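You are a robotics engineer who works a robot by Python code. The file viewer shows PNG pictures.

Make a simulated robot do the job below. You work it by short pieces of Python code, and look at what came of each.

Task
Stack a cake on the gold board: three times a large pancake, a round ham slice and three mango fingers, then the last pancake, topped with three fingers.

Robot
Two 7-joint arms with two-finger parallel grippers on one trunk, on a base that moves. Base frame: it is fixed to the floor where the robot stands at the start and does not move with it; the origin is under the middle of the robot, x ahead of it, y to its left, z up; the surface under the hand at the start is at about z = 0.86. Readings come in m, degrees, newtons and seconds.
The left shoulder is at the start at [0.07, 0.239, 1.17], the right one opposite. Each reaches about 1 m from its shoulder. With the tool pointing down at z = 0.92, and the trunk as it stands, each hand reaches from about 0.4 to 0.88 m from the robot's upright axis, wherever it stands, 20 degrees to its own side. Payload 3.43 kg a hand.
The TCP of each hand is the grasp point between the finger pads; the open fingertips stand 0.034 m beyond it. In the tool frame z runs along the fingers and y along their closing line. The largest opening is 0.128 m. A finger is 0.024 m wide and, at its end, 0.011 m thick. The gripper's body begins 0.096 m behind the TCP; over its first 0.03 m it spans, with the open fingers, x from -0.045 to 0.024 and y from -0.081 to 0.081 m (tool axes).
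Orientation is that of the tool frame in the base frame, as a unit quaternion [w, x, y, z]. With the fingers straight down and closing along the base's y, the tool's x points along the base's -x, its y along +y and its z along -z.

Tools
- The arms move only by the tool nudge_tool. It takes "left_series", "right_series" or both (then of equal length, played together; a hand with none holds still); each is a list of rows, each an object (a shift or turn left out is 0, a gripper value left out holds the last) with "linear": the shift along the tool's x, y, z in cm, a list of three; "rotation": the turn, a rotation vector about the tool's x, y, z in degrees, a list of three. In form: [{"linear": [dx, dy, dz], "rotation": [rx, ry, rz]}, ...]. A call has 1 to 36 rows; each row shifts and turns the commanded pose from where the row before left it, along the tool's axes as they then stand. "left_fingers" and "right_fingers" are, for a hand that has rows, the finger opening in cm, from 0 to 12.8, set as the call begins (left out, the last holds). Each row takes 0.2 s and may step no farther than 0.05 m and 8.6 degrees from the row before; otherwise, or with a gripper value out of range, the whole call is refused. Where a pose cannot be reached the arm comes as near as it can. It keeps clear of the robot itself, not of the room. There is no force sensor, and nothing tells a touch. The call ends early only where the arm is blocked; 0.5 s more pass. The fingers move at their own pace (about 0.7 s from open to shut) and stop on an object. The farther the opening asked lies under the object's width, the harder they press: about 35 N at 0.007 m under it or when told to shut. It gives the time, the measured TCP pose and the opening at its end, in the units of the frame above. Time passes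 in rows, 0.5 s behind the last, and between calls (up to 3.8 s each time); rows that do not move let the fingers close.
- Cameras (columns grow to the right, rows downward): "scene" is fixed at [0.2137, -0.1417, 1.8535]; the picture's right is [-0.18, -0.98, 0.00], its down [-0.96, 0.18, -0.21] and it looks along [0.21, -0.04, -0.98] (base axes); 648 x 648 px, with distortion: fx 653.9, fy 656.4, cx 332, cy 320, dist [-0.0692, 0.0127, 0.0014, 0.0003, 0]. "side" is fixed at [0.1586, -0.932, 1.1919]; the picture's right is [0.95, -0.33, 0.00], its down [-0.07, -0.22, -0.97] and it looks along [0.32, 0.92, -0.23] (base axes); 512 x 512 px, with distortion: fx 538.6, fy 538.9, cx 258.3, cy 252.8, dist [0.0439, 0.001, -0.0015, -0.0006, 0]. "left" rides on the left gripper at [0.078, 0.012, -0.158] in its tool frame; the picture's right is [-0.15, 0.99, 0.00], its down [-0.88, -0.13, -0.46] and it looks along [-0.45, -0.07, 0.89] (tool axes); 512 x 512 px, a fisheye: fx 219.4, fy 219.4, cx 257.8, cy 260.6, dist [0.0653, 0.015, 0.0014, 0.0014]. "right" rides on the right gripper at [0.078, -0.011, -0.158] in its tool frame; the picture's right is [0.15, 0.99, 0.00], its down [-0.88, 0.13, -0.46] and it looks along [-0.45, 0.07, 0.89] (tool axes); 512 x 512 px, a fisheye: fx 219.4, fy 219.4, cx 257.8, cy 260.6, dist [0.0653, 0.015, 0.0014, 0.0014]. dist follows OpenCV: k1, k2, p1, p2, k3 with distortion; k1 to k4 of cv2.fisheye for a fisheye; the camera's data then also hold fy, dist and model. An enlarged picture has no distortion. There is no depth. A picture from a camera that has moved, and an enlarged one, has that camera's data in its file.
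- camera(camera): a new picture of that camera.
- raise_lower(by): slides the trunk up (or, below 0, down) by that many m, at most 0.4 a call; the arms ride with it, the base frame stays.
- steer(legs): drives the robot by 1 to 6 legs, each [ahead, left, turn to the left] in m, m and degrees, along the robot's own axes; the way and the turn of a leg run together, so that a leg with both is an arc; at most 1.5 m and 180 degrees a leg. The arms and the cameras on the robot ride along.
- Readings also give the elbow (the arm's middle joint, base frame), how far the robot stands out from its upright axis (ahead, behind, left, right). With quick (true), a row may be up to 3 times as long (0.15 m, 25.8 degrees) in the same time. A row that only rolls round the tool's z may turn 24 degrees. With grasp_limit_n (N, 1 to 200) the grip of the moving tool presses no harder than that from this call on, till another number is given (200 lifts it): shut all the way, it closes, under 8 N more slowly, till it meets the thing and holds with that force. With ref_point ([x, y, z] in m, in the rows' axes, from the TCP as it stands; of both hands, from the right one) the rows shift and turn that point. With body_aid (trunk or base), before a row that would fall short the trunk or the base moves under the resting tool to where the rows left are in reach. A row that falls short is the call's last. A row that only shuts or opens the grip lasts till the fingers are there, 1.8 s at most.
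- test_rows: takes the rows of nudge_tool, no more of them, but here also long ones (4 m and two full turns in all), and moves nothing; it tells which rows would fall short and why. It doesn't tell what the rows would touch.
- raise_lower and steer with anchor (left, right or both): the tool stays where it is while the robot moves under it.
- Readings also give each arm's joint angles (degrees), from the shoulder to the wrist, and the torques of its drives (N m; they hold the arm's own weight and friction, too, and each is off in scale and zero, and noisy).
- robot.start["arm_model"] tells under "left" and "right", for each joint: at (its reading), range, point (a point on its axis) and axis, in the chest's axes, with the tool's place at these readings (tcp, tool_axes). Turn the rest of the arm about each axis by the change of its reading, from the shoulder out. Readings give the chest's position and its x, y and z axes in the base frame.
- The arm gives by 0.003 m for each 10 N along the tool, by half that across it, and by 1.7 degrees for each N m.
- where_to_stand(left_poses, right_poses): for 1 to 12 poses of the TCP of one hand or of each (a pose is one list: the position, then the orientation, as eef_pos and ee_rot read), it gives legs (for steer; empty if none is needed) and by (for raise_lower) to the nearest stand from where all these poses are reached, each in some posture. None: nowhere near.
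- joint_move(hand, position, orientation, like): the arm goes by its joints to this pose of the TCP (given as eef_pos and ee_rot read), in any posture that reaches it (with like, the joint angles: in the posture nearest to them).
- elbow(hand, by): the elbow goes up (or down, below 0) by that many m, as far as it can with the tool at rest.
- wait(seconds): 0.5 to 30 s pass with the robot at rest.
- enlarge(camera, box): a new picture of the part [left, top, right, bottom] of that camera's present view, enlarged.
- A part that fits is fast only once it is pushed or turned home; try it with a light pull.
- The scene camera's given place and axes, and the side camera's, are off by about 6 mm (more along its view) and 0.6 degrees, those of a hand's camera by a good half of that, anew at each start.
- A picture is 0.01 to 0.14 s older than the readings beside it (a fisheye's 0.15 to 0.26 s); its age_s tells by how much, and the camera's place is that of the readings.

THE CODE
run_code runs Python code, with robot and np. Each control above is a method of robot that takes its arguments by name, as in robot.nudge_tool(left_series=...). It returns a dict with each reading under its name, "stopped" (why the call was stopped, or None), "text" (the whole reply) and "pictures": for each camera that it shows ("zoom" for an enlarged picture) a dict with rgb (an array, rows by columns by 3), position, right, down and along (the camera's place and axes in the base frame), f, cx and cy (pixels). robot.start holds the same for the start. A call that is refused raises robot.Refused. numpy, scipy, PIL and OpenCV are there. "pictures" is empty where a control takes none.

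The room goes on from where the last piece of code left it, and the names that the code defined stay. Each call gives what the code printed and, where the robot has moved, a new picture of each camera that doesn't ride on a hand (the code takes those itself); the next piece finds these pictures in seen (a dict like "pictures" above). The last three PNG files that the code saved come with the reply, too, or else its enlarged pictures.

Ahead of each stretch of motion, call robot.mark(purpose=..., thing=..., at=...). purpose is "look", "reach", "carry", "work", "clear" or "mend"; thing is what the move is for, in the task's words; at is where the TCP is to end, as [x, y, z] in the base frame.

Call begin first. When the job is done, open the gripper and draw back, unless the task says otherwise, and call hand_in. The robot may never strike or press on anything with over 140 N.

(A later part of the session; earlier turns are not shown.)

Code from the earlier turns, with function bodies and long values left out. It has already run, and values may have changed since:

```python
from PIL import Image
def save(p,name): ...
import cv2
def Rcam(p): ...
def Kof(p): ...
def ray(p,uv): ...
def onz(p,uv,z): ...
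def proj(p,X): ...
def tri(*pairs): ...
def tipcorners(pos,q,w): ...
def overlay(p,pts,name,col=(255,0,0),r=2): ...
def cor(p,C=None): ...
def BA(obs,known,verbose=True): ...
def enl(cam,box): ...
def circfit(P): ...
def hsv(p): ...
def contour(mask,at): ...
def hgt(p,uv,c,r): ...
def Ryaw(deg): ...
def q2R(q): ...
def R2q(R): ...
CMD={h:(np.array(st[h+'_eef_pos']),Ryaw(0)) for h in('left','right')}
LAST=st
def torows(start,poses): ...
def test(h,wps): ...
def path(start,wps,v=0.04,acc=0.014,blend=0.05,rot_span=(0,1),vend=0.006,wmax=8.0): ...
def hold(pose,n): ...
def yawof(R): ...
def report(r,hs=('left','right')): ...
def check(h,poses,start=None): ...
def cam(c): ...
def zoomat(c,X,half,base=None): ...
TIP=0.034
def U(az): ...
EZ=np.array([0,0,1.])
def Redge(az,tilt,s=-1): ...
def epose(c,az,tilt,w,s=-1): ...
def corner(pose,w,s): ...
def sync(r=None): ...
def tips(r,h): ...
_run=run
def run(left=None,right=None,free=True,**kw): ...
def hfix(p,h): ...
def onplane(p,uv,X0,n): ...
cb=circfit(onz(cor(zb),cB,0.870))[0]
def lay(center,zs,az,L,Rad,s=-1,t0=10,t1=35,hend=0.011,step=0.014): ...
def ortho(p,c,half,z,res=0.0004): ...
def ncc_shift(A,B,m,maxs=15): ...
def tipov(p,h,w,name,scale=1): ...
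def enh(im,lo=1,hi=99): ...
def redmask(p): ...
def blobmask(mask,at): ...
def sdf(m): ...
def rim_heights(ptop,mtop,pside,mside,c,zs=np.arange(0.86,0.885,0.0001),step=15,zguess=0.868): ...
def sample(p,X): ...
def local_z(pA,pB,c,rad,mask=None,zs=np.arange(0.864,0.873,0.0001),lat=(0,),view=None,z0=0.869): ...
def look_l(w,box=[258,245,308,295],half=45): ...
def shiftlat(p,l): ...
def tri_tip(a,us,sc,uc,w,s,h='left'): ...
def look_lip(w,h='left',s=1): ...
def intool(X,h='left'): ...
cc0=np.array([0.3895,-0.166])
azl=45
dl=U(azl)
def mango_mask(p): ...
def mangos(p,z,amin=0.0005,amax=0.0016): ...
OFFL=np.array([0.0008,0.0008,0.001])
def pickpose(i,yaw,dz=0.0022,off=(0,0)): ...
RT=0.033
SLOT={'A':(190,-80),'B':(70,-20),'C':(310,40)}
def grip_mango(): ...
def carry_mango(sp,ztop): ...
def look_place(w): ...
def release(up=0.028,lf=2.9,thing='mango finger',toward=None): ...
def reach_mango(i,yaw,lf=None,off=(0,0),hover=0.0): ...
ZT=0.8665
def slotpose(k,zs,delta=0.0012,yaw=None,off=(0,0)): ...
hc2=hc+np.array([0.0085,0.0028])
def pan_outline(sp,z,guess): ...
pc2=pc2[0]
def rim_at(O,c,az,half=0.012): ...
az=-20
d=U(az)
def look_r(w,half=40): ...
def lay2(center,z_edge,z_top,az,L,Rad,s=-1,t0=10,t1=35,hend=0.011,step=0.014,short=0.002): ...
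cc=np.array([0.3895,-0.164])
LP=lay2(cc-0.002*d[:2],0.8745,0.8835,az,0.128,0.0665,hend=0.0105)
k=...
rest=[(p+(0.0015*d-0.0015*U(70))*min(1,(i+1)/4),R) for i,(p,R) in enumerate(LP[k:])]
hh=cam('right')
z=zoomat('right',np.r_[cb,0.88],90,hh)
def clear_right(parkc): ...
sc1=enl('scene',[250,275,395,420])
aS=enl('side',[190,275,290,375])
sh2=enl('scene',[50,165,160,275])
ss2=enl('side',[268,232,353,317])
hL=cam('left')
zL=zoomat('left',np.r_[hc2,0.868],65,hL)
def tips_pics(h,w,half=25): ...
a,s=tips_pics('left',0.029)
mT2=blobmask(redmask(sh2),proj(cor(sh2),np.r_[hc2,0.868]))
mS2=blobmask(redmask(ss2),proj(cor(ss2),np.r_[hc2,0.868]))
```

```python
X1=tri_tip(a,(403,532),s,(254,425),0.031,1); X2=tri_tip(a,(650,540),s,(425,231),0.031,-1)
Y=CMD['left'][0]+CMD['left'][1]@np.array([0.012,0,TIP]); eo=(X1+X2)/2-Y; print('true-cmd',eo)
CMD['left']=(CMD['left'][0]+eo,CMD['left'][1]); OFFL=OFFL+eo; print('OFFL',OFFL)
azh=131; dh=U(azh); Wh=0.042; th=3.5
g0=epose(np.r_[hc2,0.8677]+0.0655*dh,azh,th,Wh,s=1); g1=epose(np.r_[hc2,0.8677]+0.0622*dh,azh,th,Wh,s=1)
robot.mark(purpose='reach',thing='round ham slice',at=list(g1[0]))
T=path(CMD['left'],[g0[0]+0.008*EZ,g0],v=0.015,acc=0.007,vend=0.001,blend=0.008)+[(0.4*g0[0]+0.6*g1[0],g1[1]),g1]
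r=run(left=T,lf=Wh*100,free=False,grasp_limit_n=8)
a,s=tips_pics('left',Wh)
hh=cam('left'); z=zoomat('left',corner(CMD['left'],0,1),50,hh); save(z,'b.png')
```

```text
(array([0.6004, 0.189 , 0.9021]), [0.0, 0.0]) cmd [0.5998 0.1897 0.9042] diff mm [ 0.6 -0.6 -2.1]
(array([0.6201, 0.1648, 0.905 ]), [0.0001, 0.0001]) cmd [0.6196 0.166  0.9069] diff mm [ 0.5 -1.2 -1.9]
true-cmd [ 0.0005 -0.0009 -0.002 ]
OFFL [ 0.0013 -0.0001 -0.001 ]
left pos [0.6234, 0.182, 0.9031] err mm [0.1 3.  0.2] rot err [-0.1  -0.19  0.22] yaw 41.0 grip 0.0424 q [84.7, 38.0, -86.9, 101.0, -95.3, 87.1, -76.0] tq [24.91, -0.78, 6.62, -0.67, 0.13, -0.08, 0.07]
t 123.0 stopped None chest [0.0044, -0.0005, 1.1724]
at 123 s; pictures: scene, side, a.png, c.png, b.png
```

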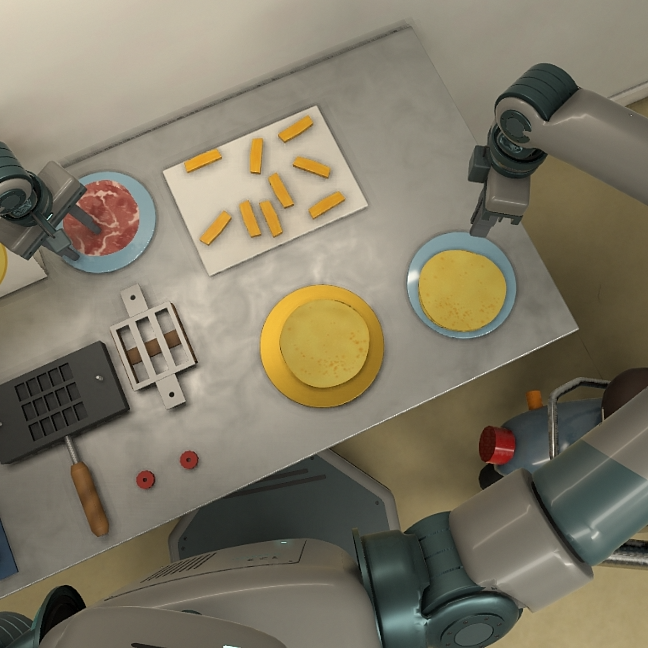

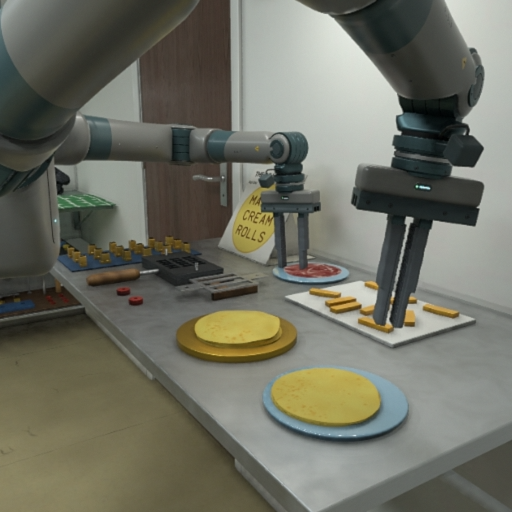

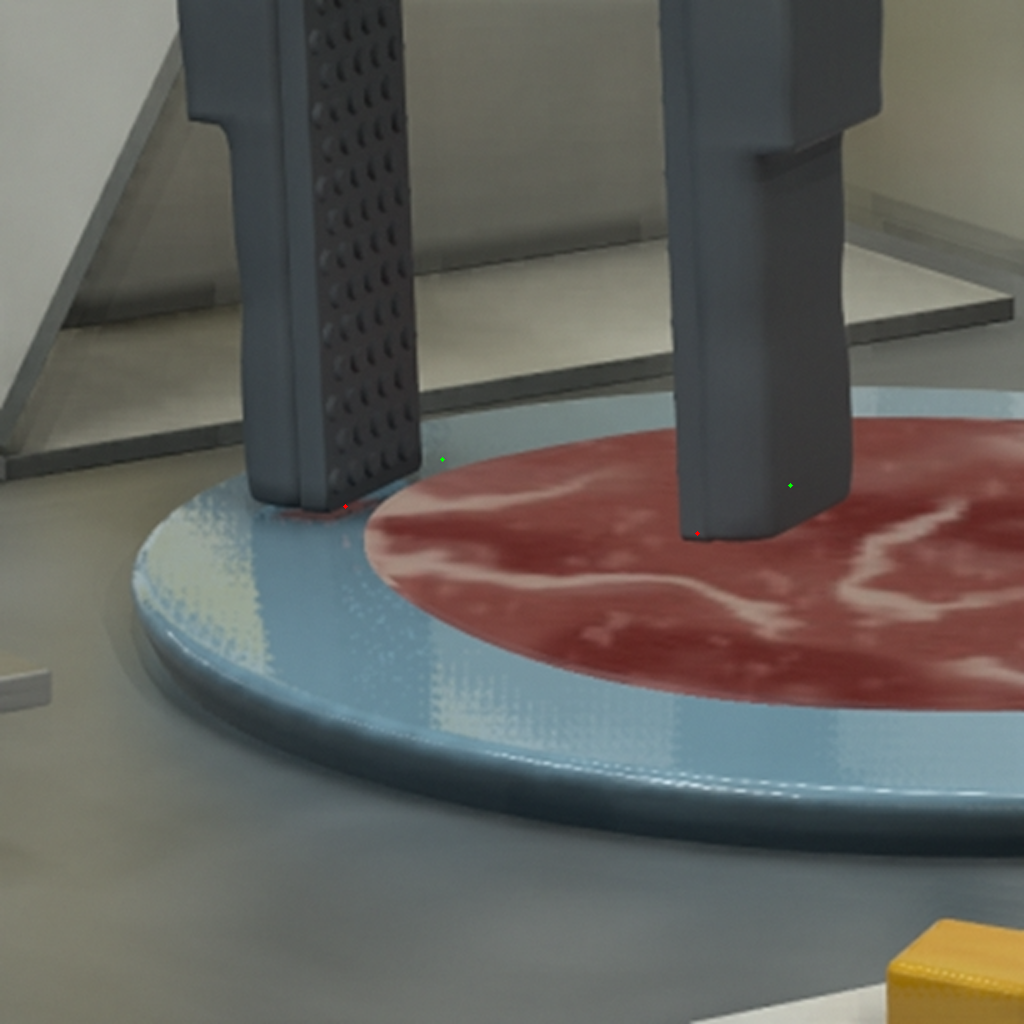

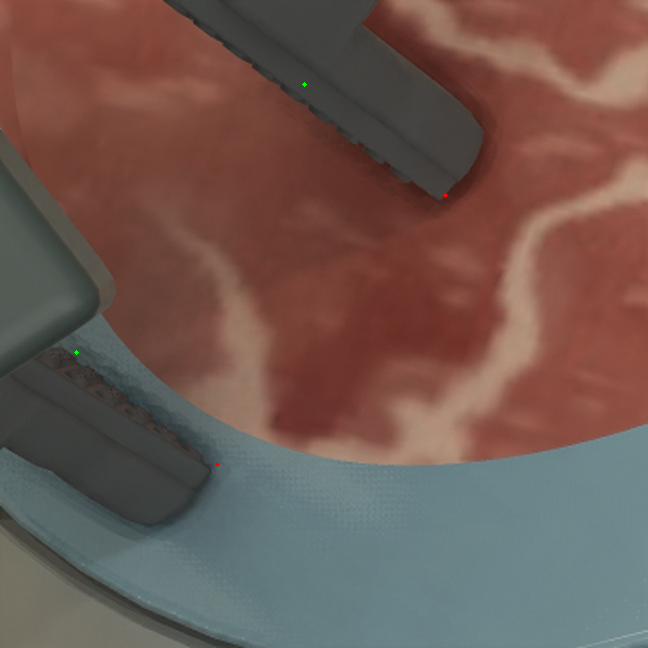

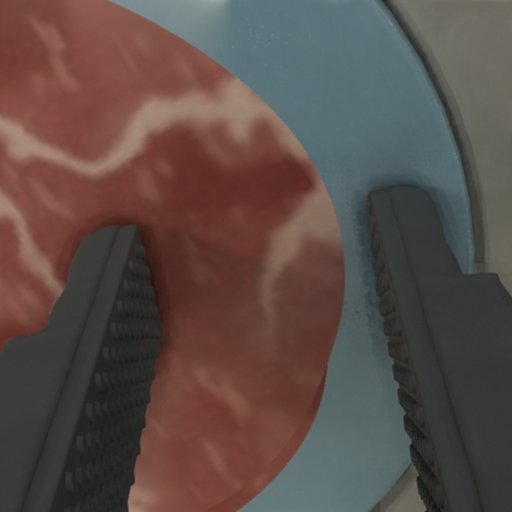

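```python
X1=tri_tip(a,(330,511),s,(211,470),Wh+0.002,1); X2=tri_tip(a,(682,540),s,(443,200),Wh+0.002,-1)
rtrue=(X1[:2]-hc2)@dh[:2]-0.001; print('r',rtrue)
zc=corner(CMD['left'],Wh,1)[2]+(0.8671-X1[2]); print(zc)
r0=0.0622-(rtrue-0.0597)   # commanded radius at which the pad meets the rim
Q=[epose(np.r_[hc2,zc]+(r0-ind)*dh,azh,th,Wh,s=1) for ind in(-0.0015,0.001,0.003,0.0035)]
robot.mark(purpose='work',thing='round ham slice',at=list(Q[-1][0]))
r=run(left=Q,free=False)
a,s=tips_pics('left',Wh)
hh=cam('left'); z=zoomat('left',corner(CMD['left'],0,1),50,hh); save(z,'b.png')
```

```text
(array([0.601 , 0.1872, 0.8668]), [0.0001, 0.0001]) cmd [0.6012 0.1861 0.8676] diff mm [-0.3  1.1 -0.9]
(array([0.6298, 0.1536, 0.8694]), [0.0, 0.0]) cmd [0.63   0.153  0.8703] diff mm [-0.3  0.6 -0.9]
r 0.06316315242728153
0.8680183221555767
left pos [0.6274, 0.1752, 0.9049] err mm [-0.5  1.5  1.7] rot err [ 0.01 -0.15  0.12] yaw 41.0 grip 0.0424 q [84.7, 37.2, -86.8, 100.2, -95.3, 87.1, -76.0] tq [25.15, -0.15, 7.56, -0.82, -0.04, 0.01, -0.03]
t 124.0 stopped None chest [0.0044, -0.0005, 1.1724]
at 124 s; pictures: scene, side, a.png, c.png, b.png
```

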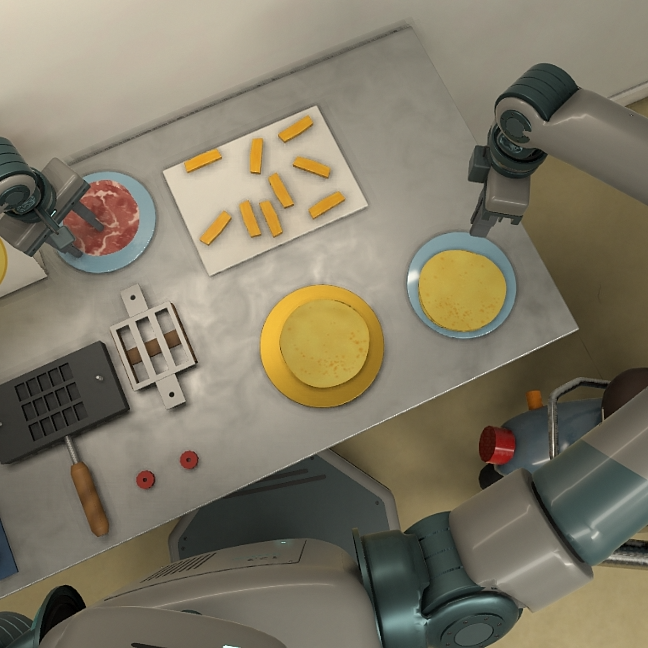

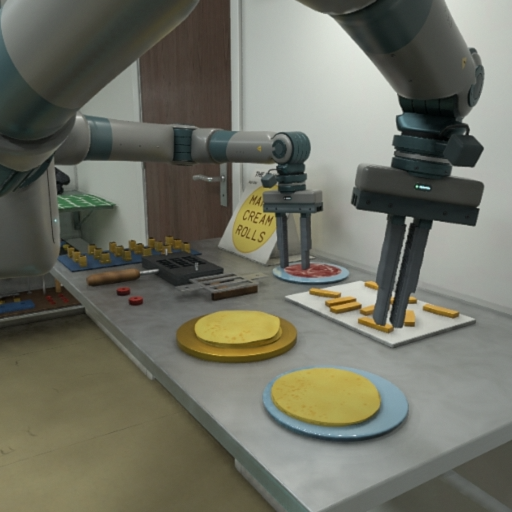

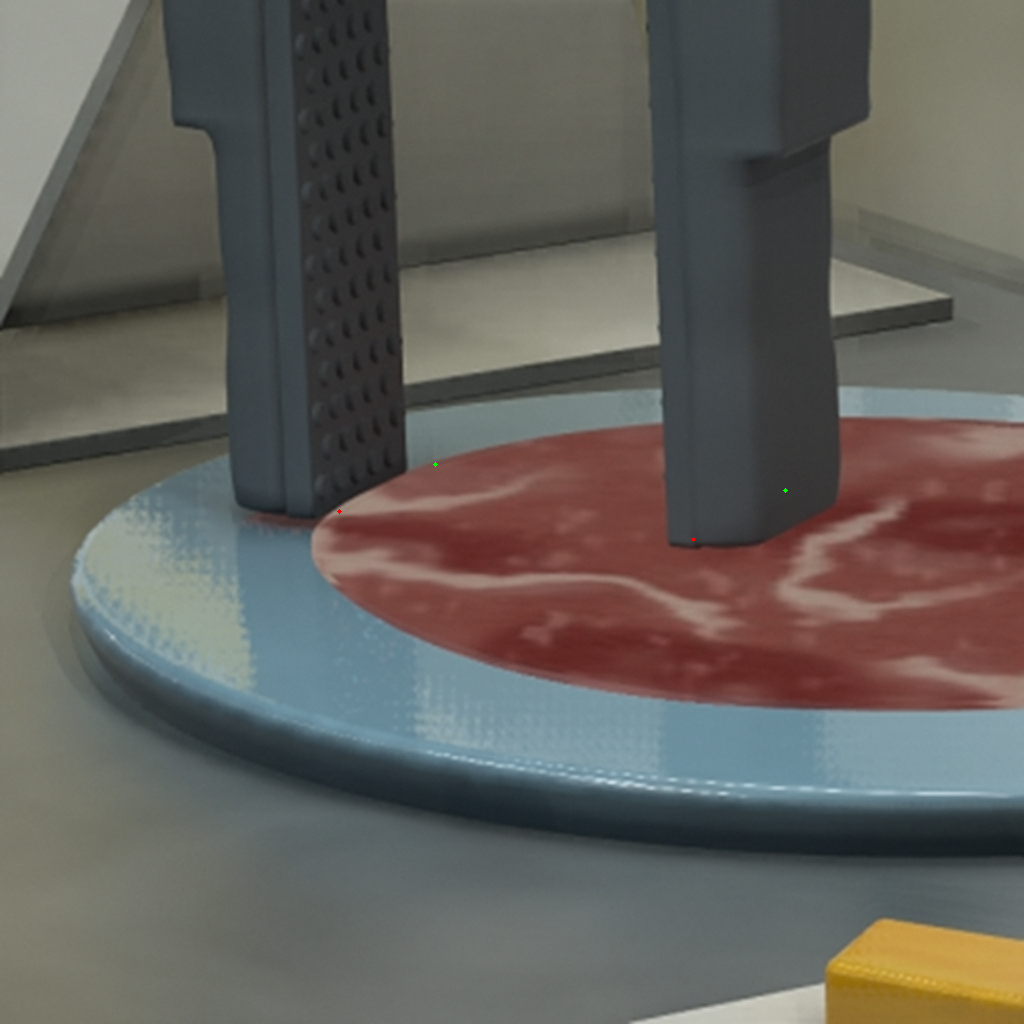

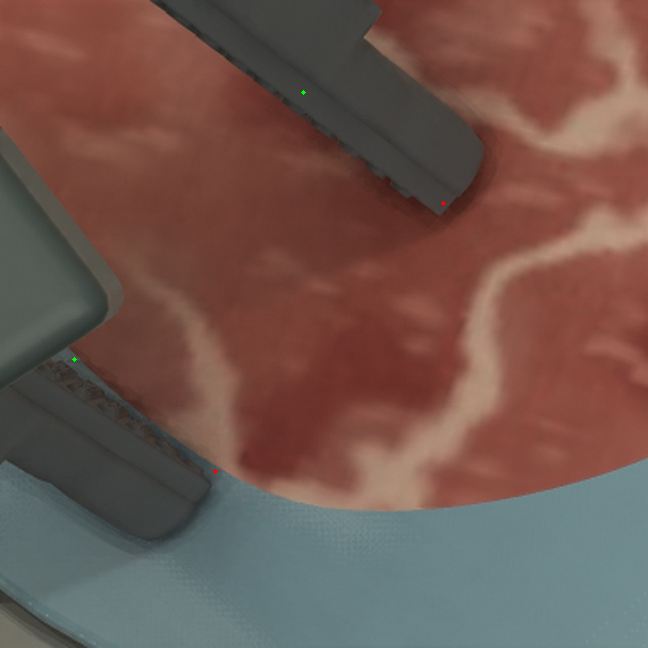

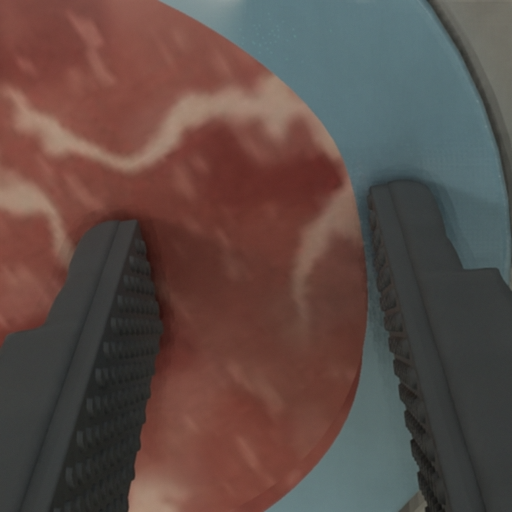

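```python
Q=[epose(np.r_[hc2,zc+dz]+(r0-ind)*dh,azh,th,Wh,s=1) for ind,dz in((0.0053,0.0004),(0.007,0.0015),(0.009,0.0036),(0.0115,0.0058),(0.0135,0.007),(0.014,0.0072))]
robot.mark(purpose='work',thing='round ham slice',at=list(Q[-1][0]))
r=run(left=Q,free=False)
look_lip(Wh)
```

```text
left pos [0.6335, 0.167, 0.9136] err mm [-1.3  1.2  3.2] rot err [ 0.01 -0.15  0.12] yaw 41.0 grip 0.0424 q [85.4, 35.7, -86.5, 98.6, -94.7, 87.7, -76.1] tq [24.62, -0.13, 6.76, -1.25, 0.04, -0.1, -0.09]
t 125.5 stopped None chest [0.0045, -0.0006, 1.1724]
at 125 s; pictures: scene, side, a.png, b.png, c.png
```

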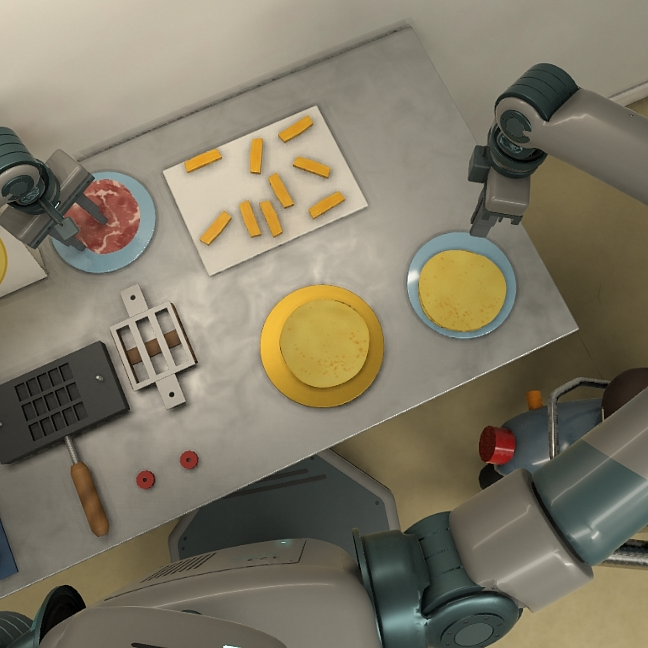

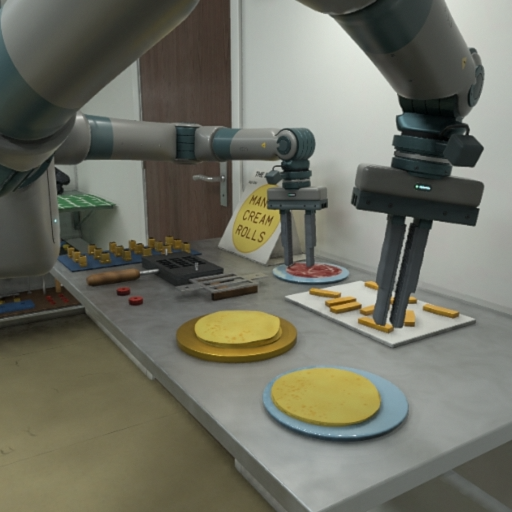

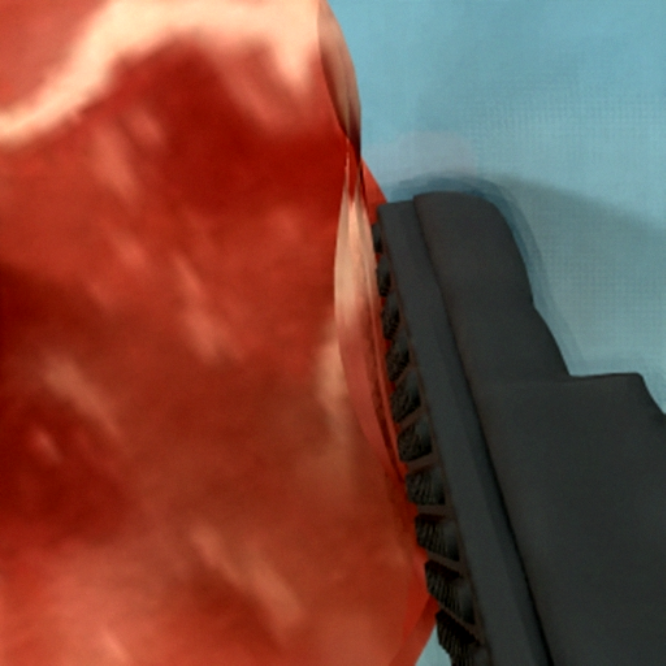

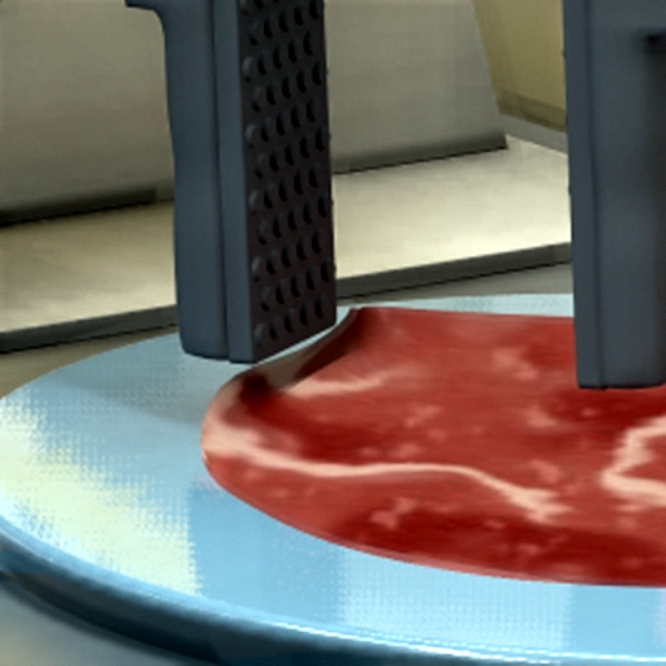

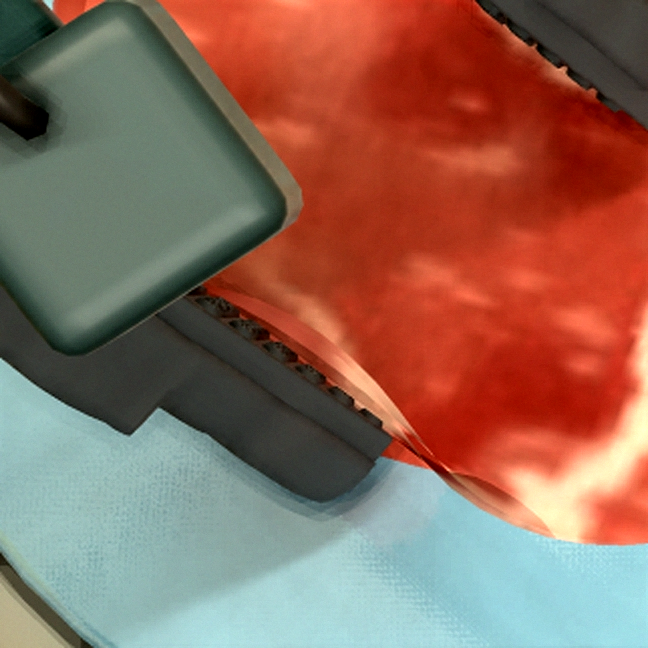

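```python
p,R=CMD['left']
Q=[(p+0.0045*dh-0.002*EZ,R),(p+0.0095*dh-0.0054*EZ,R)]
robot.mark(purpose='work',thing='round ham slice',at=list(Q[-1][0]))
t0=LAST['time_s']
r=run(left=Q,free=False,lf=2.0,grasp_limit_n=3)
look_lip(0.02)
```

```text
left pos [0.628, 0.1751, 0.9074] err mm [-0.5  2.1  2.4] rot err [ 0.08 -0.01  0.11] yaw 41.0 grip 0.0234 q [84.9, 36.8, -86.7, 99.9, -95.1, 87.5, -76.0] tq [24.1, -1.04, 7.9, -1.05, -0.01, 0.16, 0.0]
t 127.1 stopped None chest [0.0044, -0.0005, 1.1724]
at 127 s; pictures: scene, side, a.png, b.png, c.png
```

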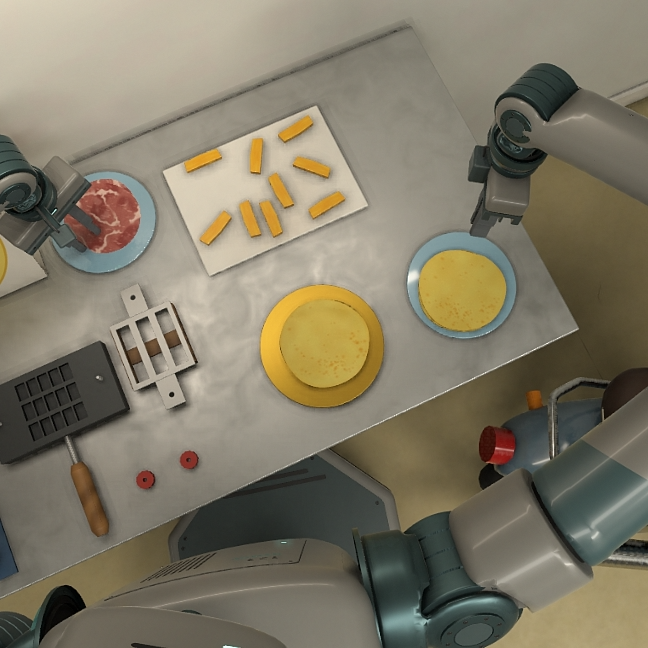

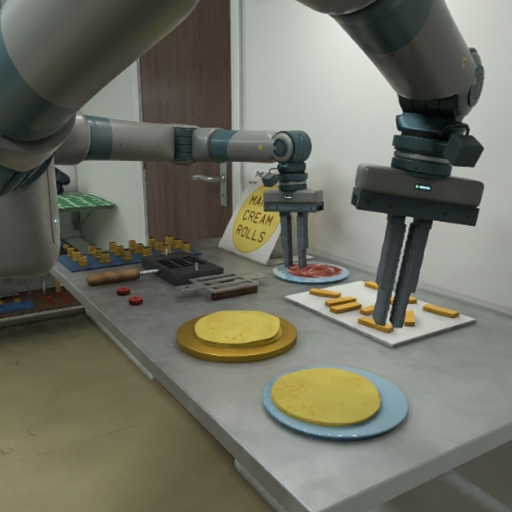

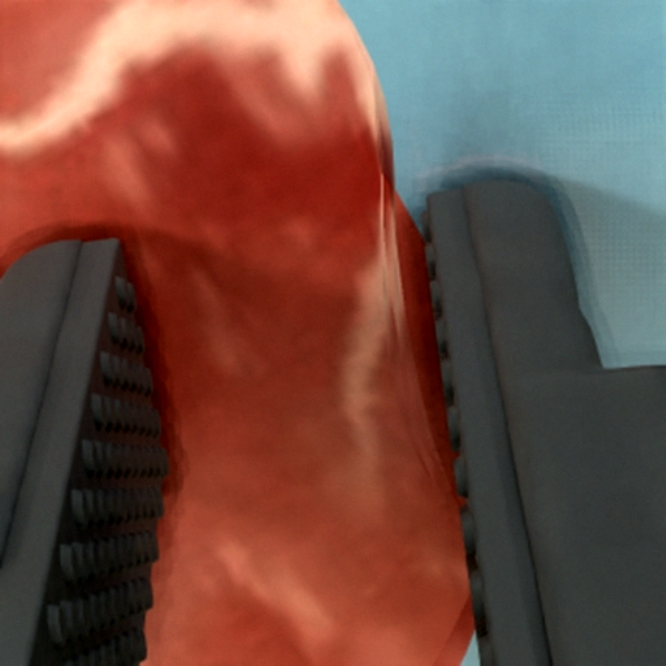

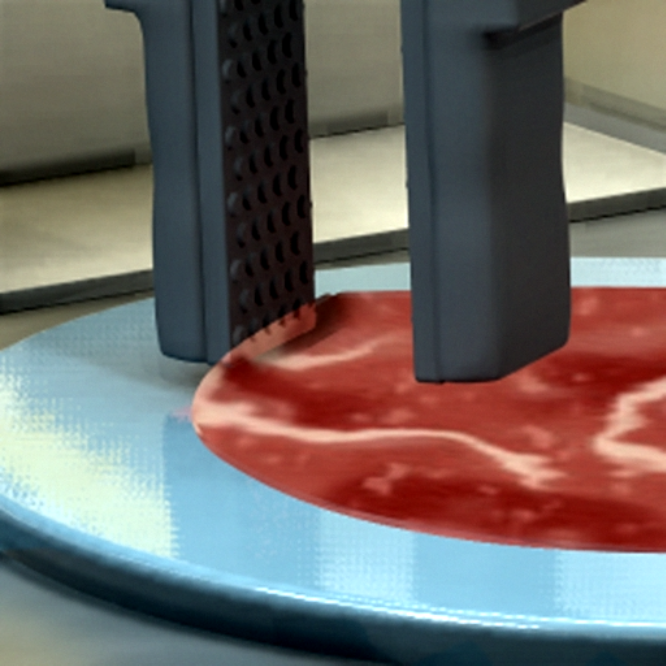

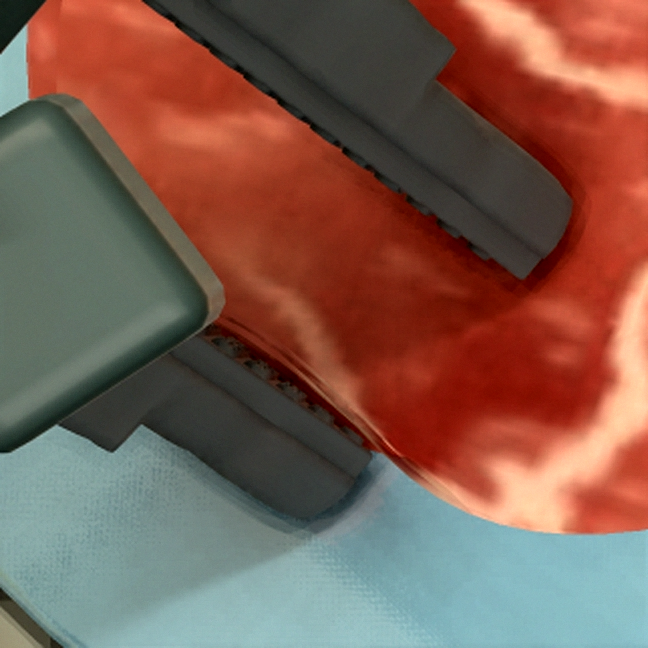

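```python
p,R=CMD['left']
Q=[(p+o*dh-dz*EZ,R) for o,dz in((0.0025,0.0003),(0.005,0.0007),(0.007,0.001),(0.0085,0.0012),(0.0085,0.0012))]
r=run(left=Q,free=False,lf=0,grasp_limit_n=3)
look_lip(0.002)
```

```text
left pos [0.6212, 0.1813, 0.9062] err mm [-1.8  1.9  2.4] rot err [0.18 0.03 0.11] yaw 41.0 grip 0.0015 q [84.7, 38.0, -86.6, 101.1, -95.0, 87.5, -75.9] tq [23.57, -0.93, 6.89, -0.01, -0.01, 0.19, 0.04]
t 128.4 stopped None chest [0.0044, -0.0004, 1.1724]
at 128 s; pictures: scene, side, a.png, b.png, c.png
```

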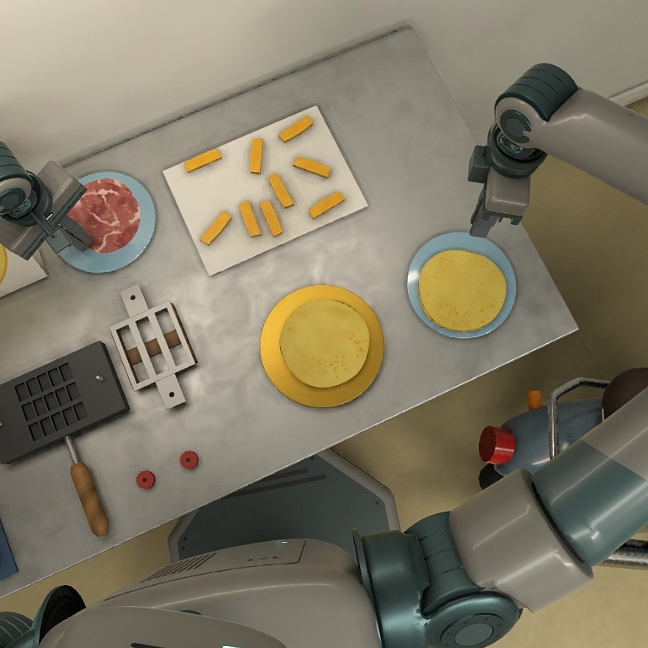

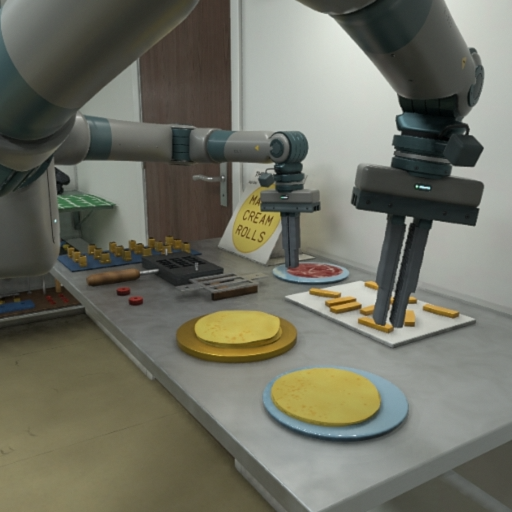

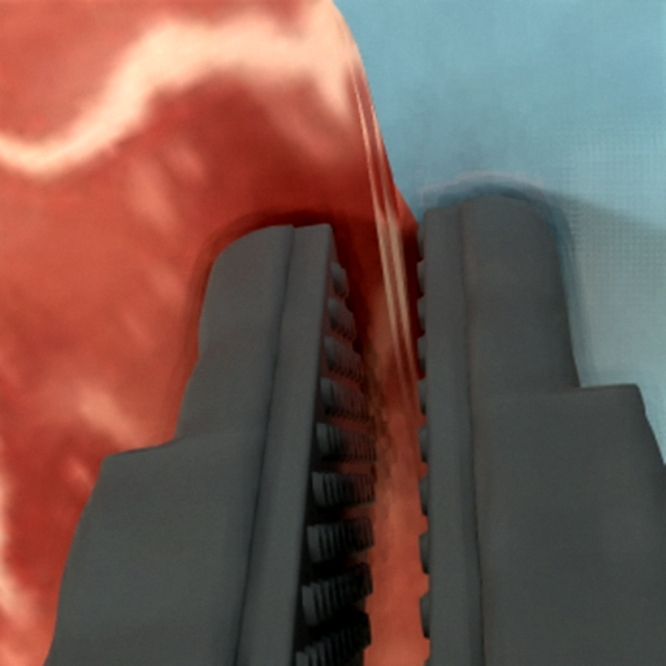

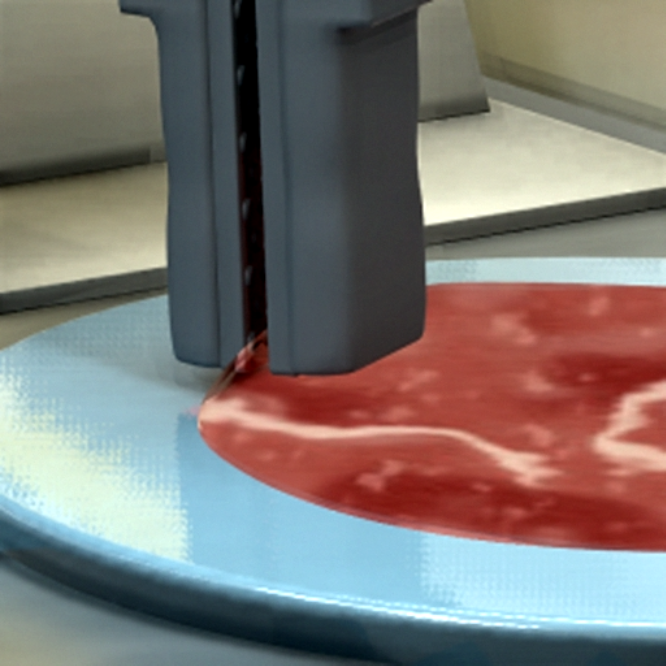

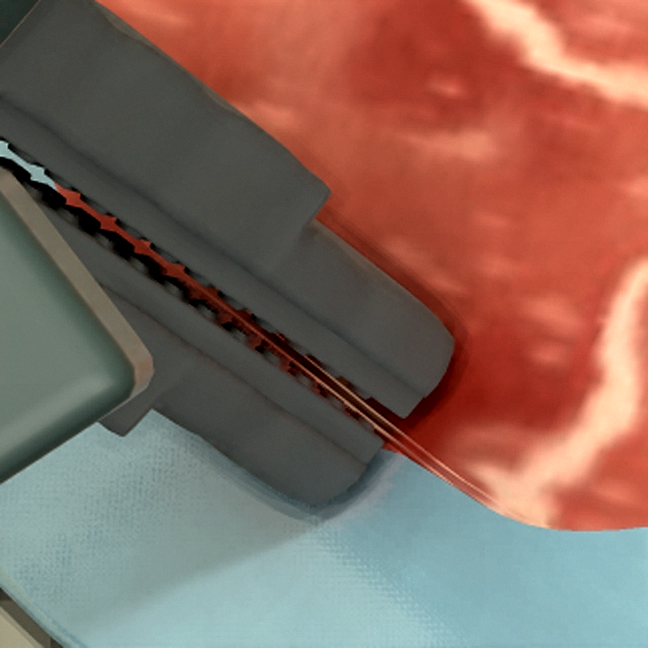

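```python
p,R=CMD['left']
top=epose(np.r_[hc2,0.868+0.142]-0.035*dh,azh,6,0,s=1)
robot.mark(purpose='carry',thing='round ham slice',at=list(top[0]))
r=run(left=path(CMD['left'],[p+0.045*EZ-0.012*dh,top],v=0.02,acc=0.005,vend=0.004,blend=0.05),grasp_limit_n=6,free=False)
a=enl('side',[245,170,375,300]); save(a,'a.png')
hh=cam('left'); z=zoomat('left',np.r_[hc2,0.92],80,hh); save(z,'b.png')
b=enl('scene',[40,150,190,300]); save(b,'c.png')
```

```text
left pos [0.6709, 0.1244, 1.0451] err mm [-1.5  1.8  1.3] rot err [-0.05  0.14  0.04] yaw 41.0 grip 0.0015 q [95.1, 28.5, -80.8, 88.2, -87.1, 95.7, -78.5] tq [26.27, -2.15, 8.09, -1.8, -0.01, 0.1, 0.04]
t 131.2 stopped None chest [0.0046, -0.0008, 1.1724]
at 132 s; pictures: scene, side, a.png, b.png, c.png
```

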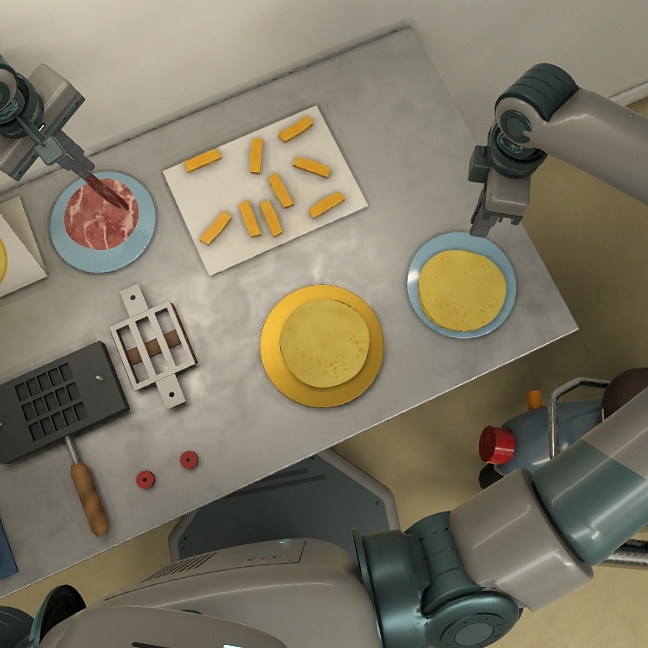

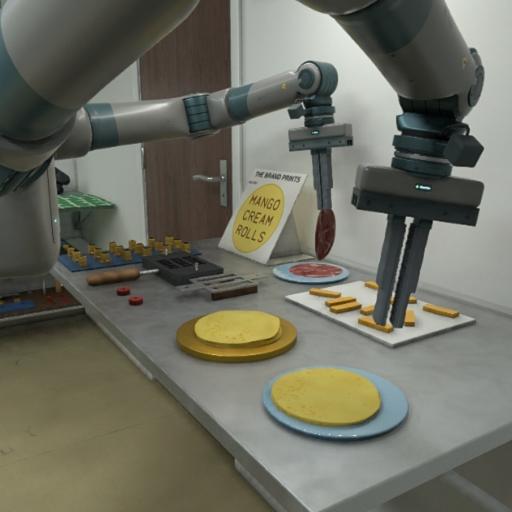

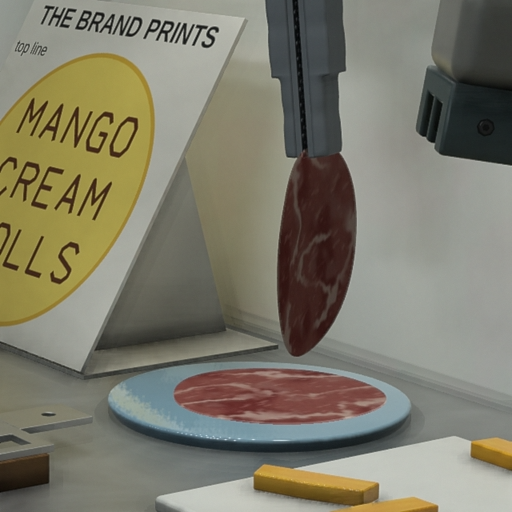

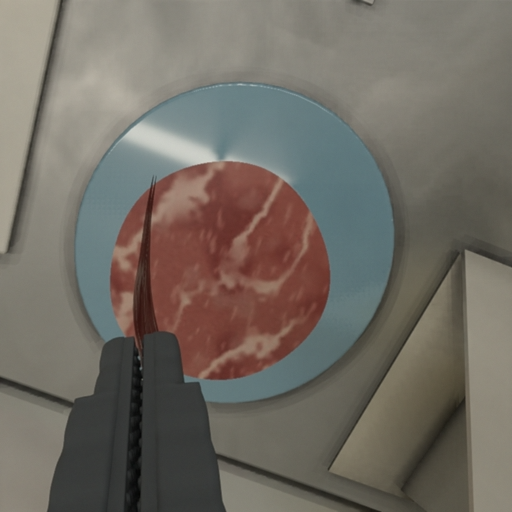

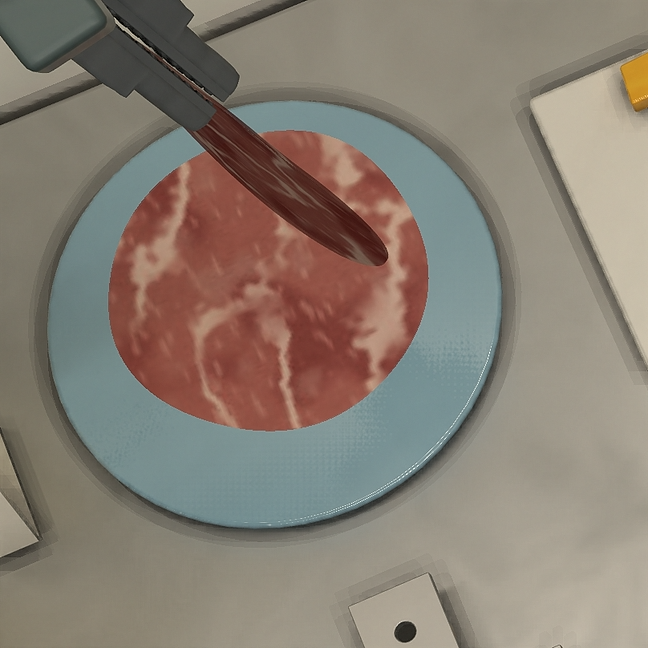

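```python
def run(left=None,right=None,free=False,**kw):
    r=_run(left=left,right=right,**kw)
    for h,s in(('left',left),('right',right)):
        if s and np.linalg.norm(np.array(r[h+'_eef_pos'])-CMD[h][0])>0.007: raise RuntimeError('large error '+h+str(np.array(r[h+'_eef_pos'])-CMD[h][0]))
    return r
tipp=corner(CMD['left'],0,1); As=shiftlat(cor(a),-0.0012)
sil=[(290,175),(279,230),(279,290),(287,345),(297,356),(325,335),(348,290),(356,230),(352,180)]
Xs=onplane(As,sil,tipp,dh); print(np.array([intool(x) for x in Xs]).round(0).T)
c2=onz(cor(sc1),[(333,305)],0.882)[:2]; print('pancake 2 centre',c2)
cc2=0.5*(c2+cc)
LP=lay2(cc2+0.001*dl[:2],0.882,0.8858,azl,0.114,0.060,s=1,t0=8,t1=35,hend=0.010,short=0.001)
T=path(CMD['left'],[LP[0][0]-0.004*dl+0.016*EZ,LP[0]],v=0.035,acc=0.008,vend=0.004,blend=0.03,rot_span=(0,0.9))
if check('left',T+LP[1:]):
    robot.mark(purpose='carry',thing='round ham slice',at=list(LP[-1][0]))
    k=7
    r=run(left=T+LP[1:k])
    a=enl('side',[150,220,320,390]); save(a,'a.png')
    hh=cam('left'); z=zoomat('left',np.r_[cc0,0.89],80,hh); save(z,'b.png')
    sc1=enl('scene',[250,275,395,420]); save(sc1,'c.png')
```

```text
[[ 36.  49.  47.  35.  20. -19. -51. -61. -52.]
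 [  1.   4.   7.  11.  12.  11.   9.   6.   2.]
 [  7.  35.  68. 101. 110. 107.  87.  53.  22.]]
pancake 2 centre [ 0.3866 -0.1667]
left 32 every row is in reach
left pos [0.3866, -0.1648, 0.9951] err mm [-1.2  0.8  0.4] rot err [ 0.01 -0.26  0.02] yaw -45.0 grip 0.0015 q [85.2, 1.4, -77.2, 108.2, -81.4, 85.9, -118.1] tq [22.06, -1.12, 7.03, -0.43, 0.12, -0.36, -0.13]
t 138.6 stopped None chest [0.0046, -0.0008, 1.1694]
at 139 s; pictures: scene, side, a.png, b.png, c.png
```

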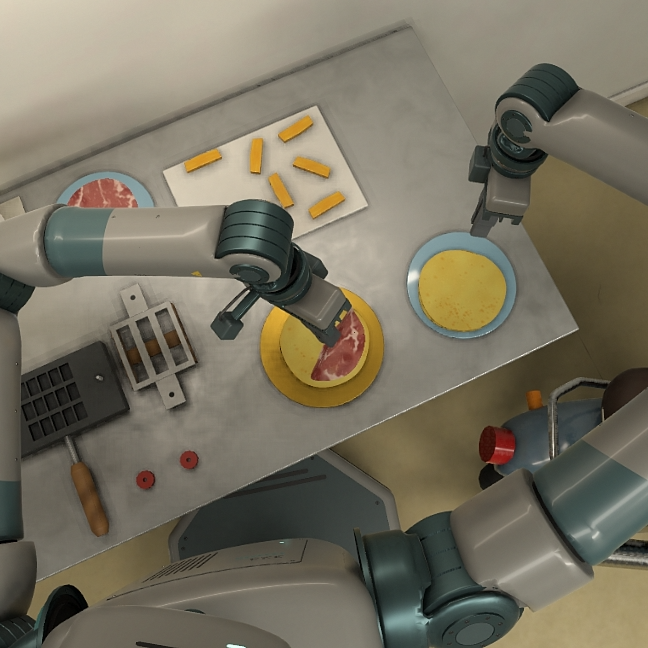

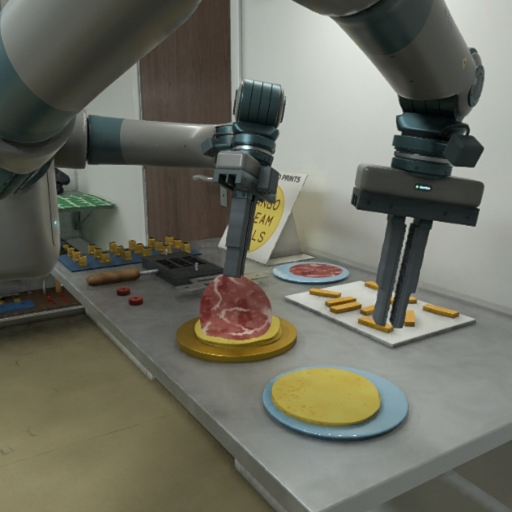

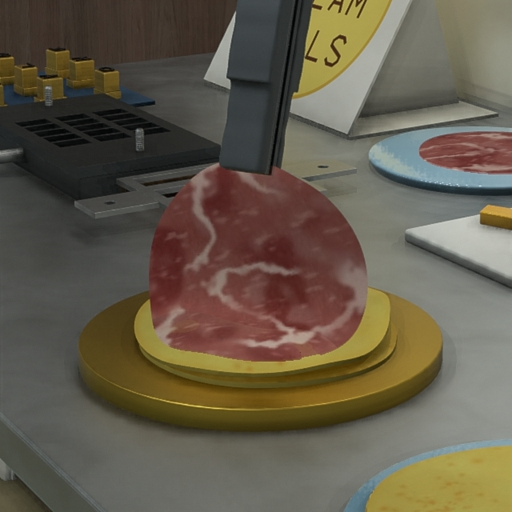

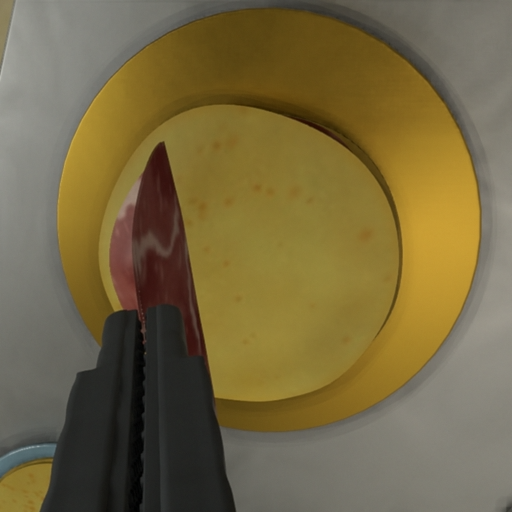

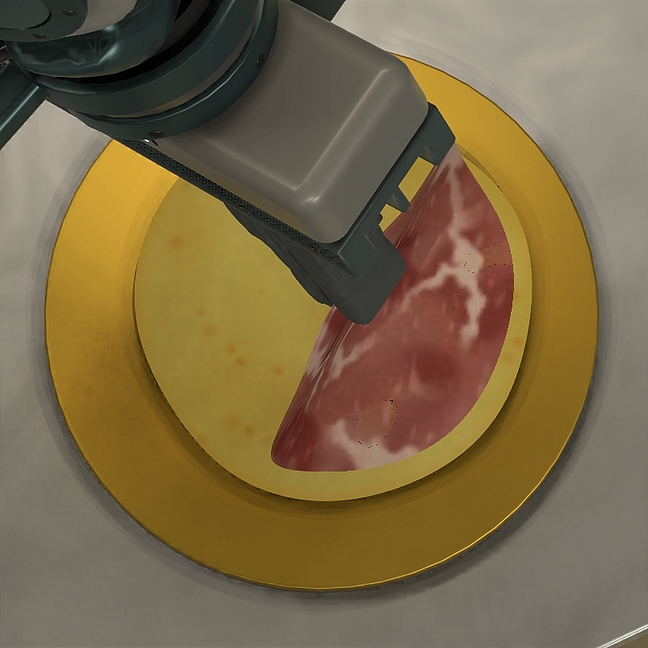

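```python
tx=CMD['left'][1][:,0]
rest=[(p+(0.002*tx)*min(1,(i+1)/4),R) for i,(p,R) in enumerate(LP[k:])]
r=run(left=rest)
a=enl('side',[165,250,315,400]); save(a,'a.png')
sc1=enl('scene',[250,275,395,420]); save(sc1,'b.png')
```

```text
left pos [0.4357, -0.1127, 0.9246] err mm [-1.   1.2  0.9] rot err [ 0.12  0.06 -0.05] yaw -45.0 grip 0.0015 q [71.9, 13.7, -74.9, 104.5, -79.3, 80.3, -137.4] tq [23.41, -1.61, 7.15, 1.68, 0.41, -0.31, -0.12]
t 140.8 stopped None chest [0.0046, -0.0007, 1.1693]
at 141 s; pictures: scene, side, a.png, b.png
```

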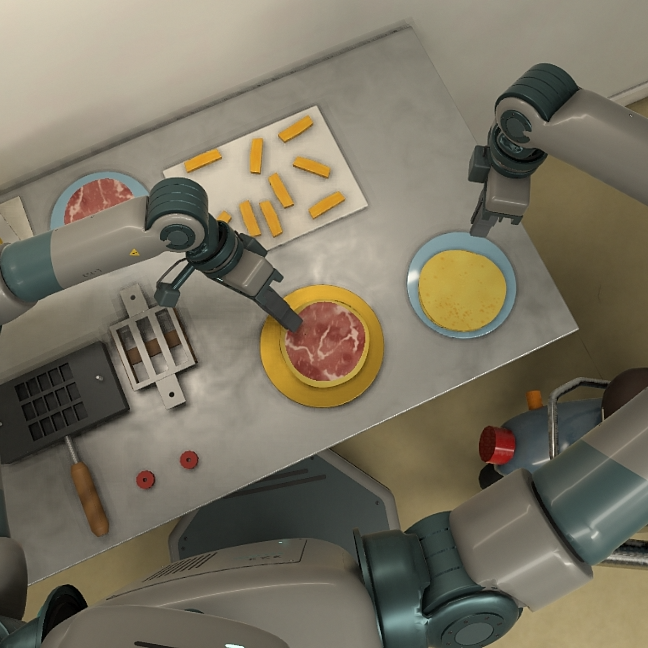

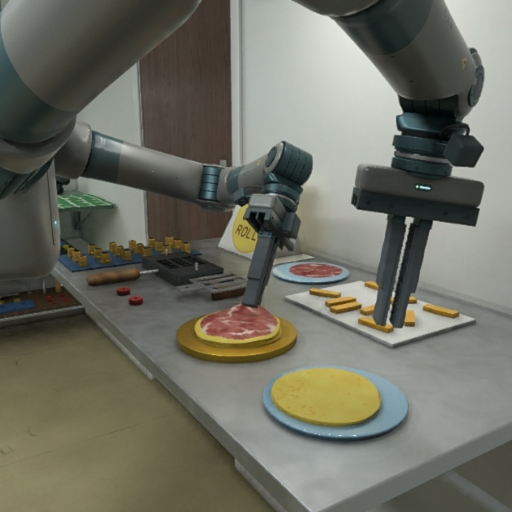

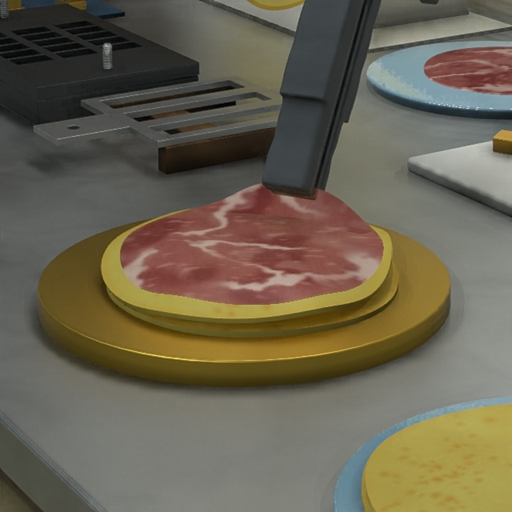

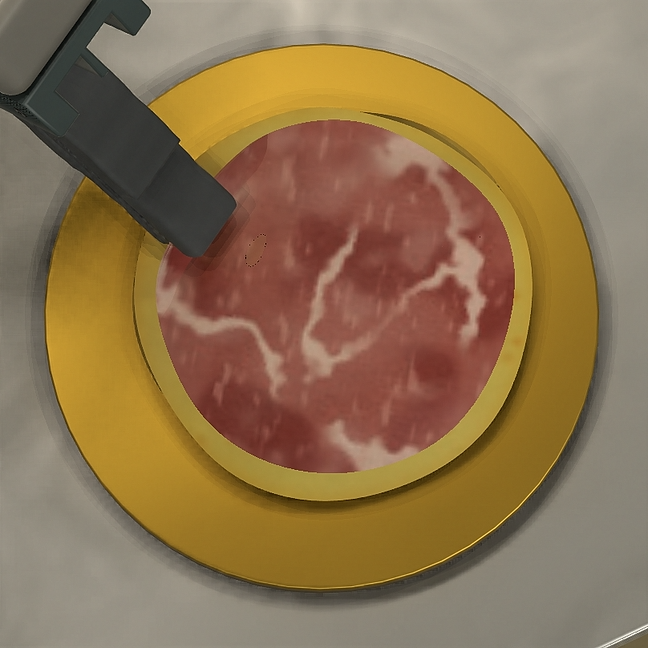

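```python
def release_ham_and_reach(i,yaw,lf=3.0,off=(0,0)):
    p,R=CMD['left']; gp=pickpose(i,yaw,off=off)
    C1=hold((p,R),1)+[(p+0.007*dl-0.001*EZ,R),(p+0.017*dl-0.001*EZ,R),(p+0.03*dl+0.006*EZ,R)]
    robot.mark(purpose='clear',thing='round ham slice',at=list(C1[-1][0]))
    run(left=C1,lf=0.7,grasp_limit_n=8,quiet=True)
    over=np.r_[gp[0][:2],ZT+0.009+TIP+0.035]
    T=path(CMD['left'],[over,gp],v=0.035,acc=0.012,vend=0.002,blend=0.035,rot_span=(0,0.8))
    assert check('left',T)
    robot.mark(purpose='reach',thing='mango finger',at=list(gp[0]))
    return run(left=T,lf=lf)
r=release_ham_and_reach(10,-48.6)
hh=cam('left'); z=zoomat('left',corner(CMD['left'],0,1),50,hh); save(z,'c.png')
aS=enl('side',[190,270,290,370]); Image.fromarray(cv2.resize(aS['rgb'][80:440],None,fx=2,fy=2,interpolation=cv2.INTER_CUBIC)).save('a.png')
sc1=enl('scene',[250,275,395,420]); save(sc1,'b.png')
cc=np.array([0.3895,-0.164])
def slot_z():
    for k_,(ph,y) in SLOT.items():
        c=cc+RT*U(ph)[:2]; print(k_,[local_z(cor(sc1),cor(aS),c+t*U(y)[:2],0.011,lat=(-0.0016,),zs=np.arange(zlo,zlo+0.014,0.0002),z0=zlo+0.007)[:2] for t in(-0.018,0,0.018)])
zlo=0.880; slot_z()
```

```text
left 9 every row is in reach
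left pos [0.604, -0.0301, 0.9039] err mm [-0.3  3.2  2.2] rot err [0.15 0.06 0.29] yaw -48.6 grip 0.0303 q [84.7, 11.4, -87.0, 89.2, -95.5, 92.0, -150.9] tq [25.79, 0.14, 7.7, 0.29, -0.03, 0.15, 0.11]
t 144.5 stopped None chest [0.0049, -0.0004, 1.1716]
A [(0.957, 0.8878), (0.951, 0.888), (0.957, 0.8878)]
B [(0.974, 0.8874), (0.778, 0.8876), (0.954, 0.8874)]
C [(0.969, 0.888), (0.922, 0.8874), (0.951, 0.8876)]
at 145 s; pictures: scene, side, c.png, a.png, b.png
```

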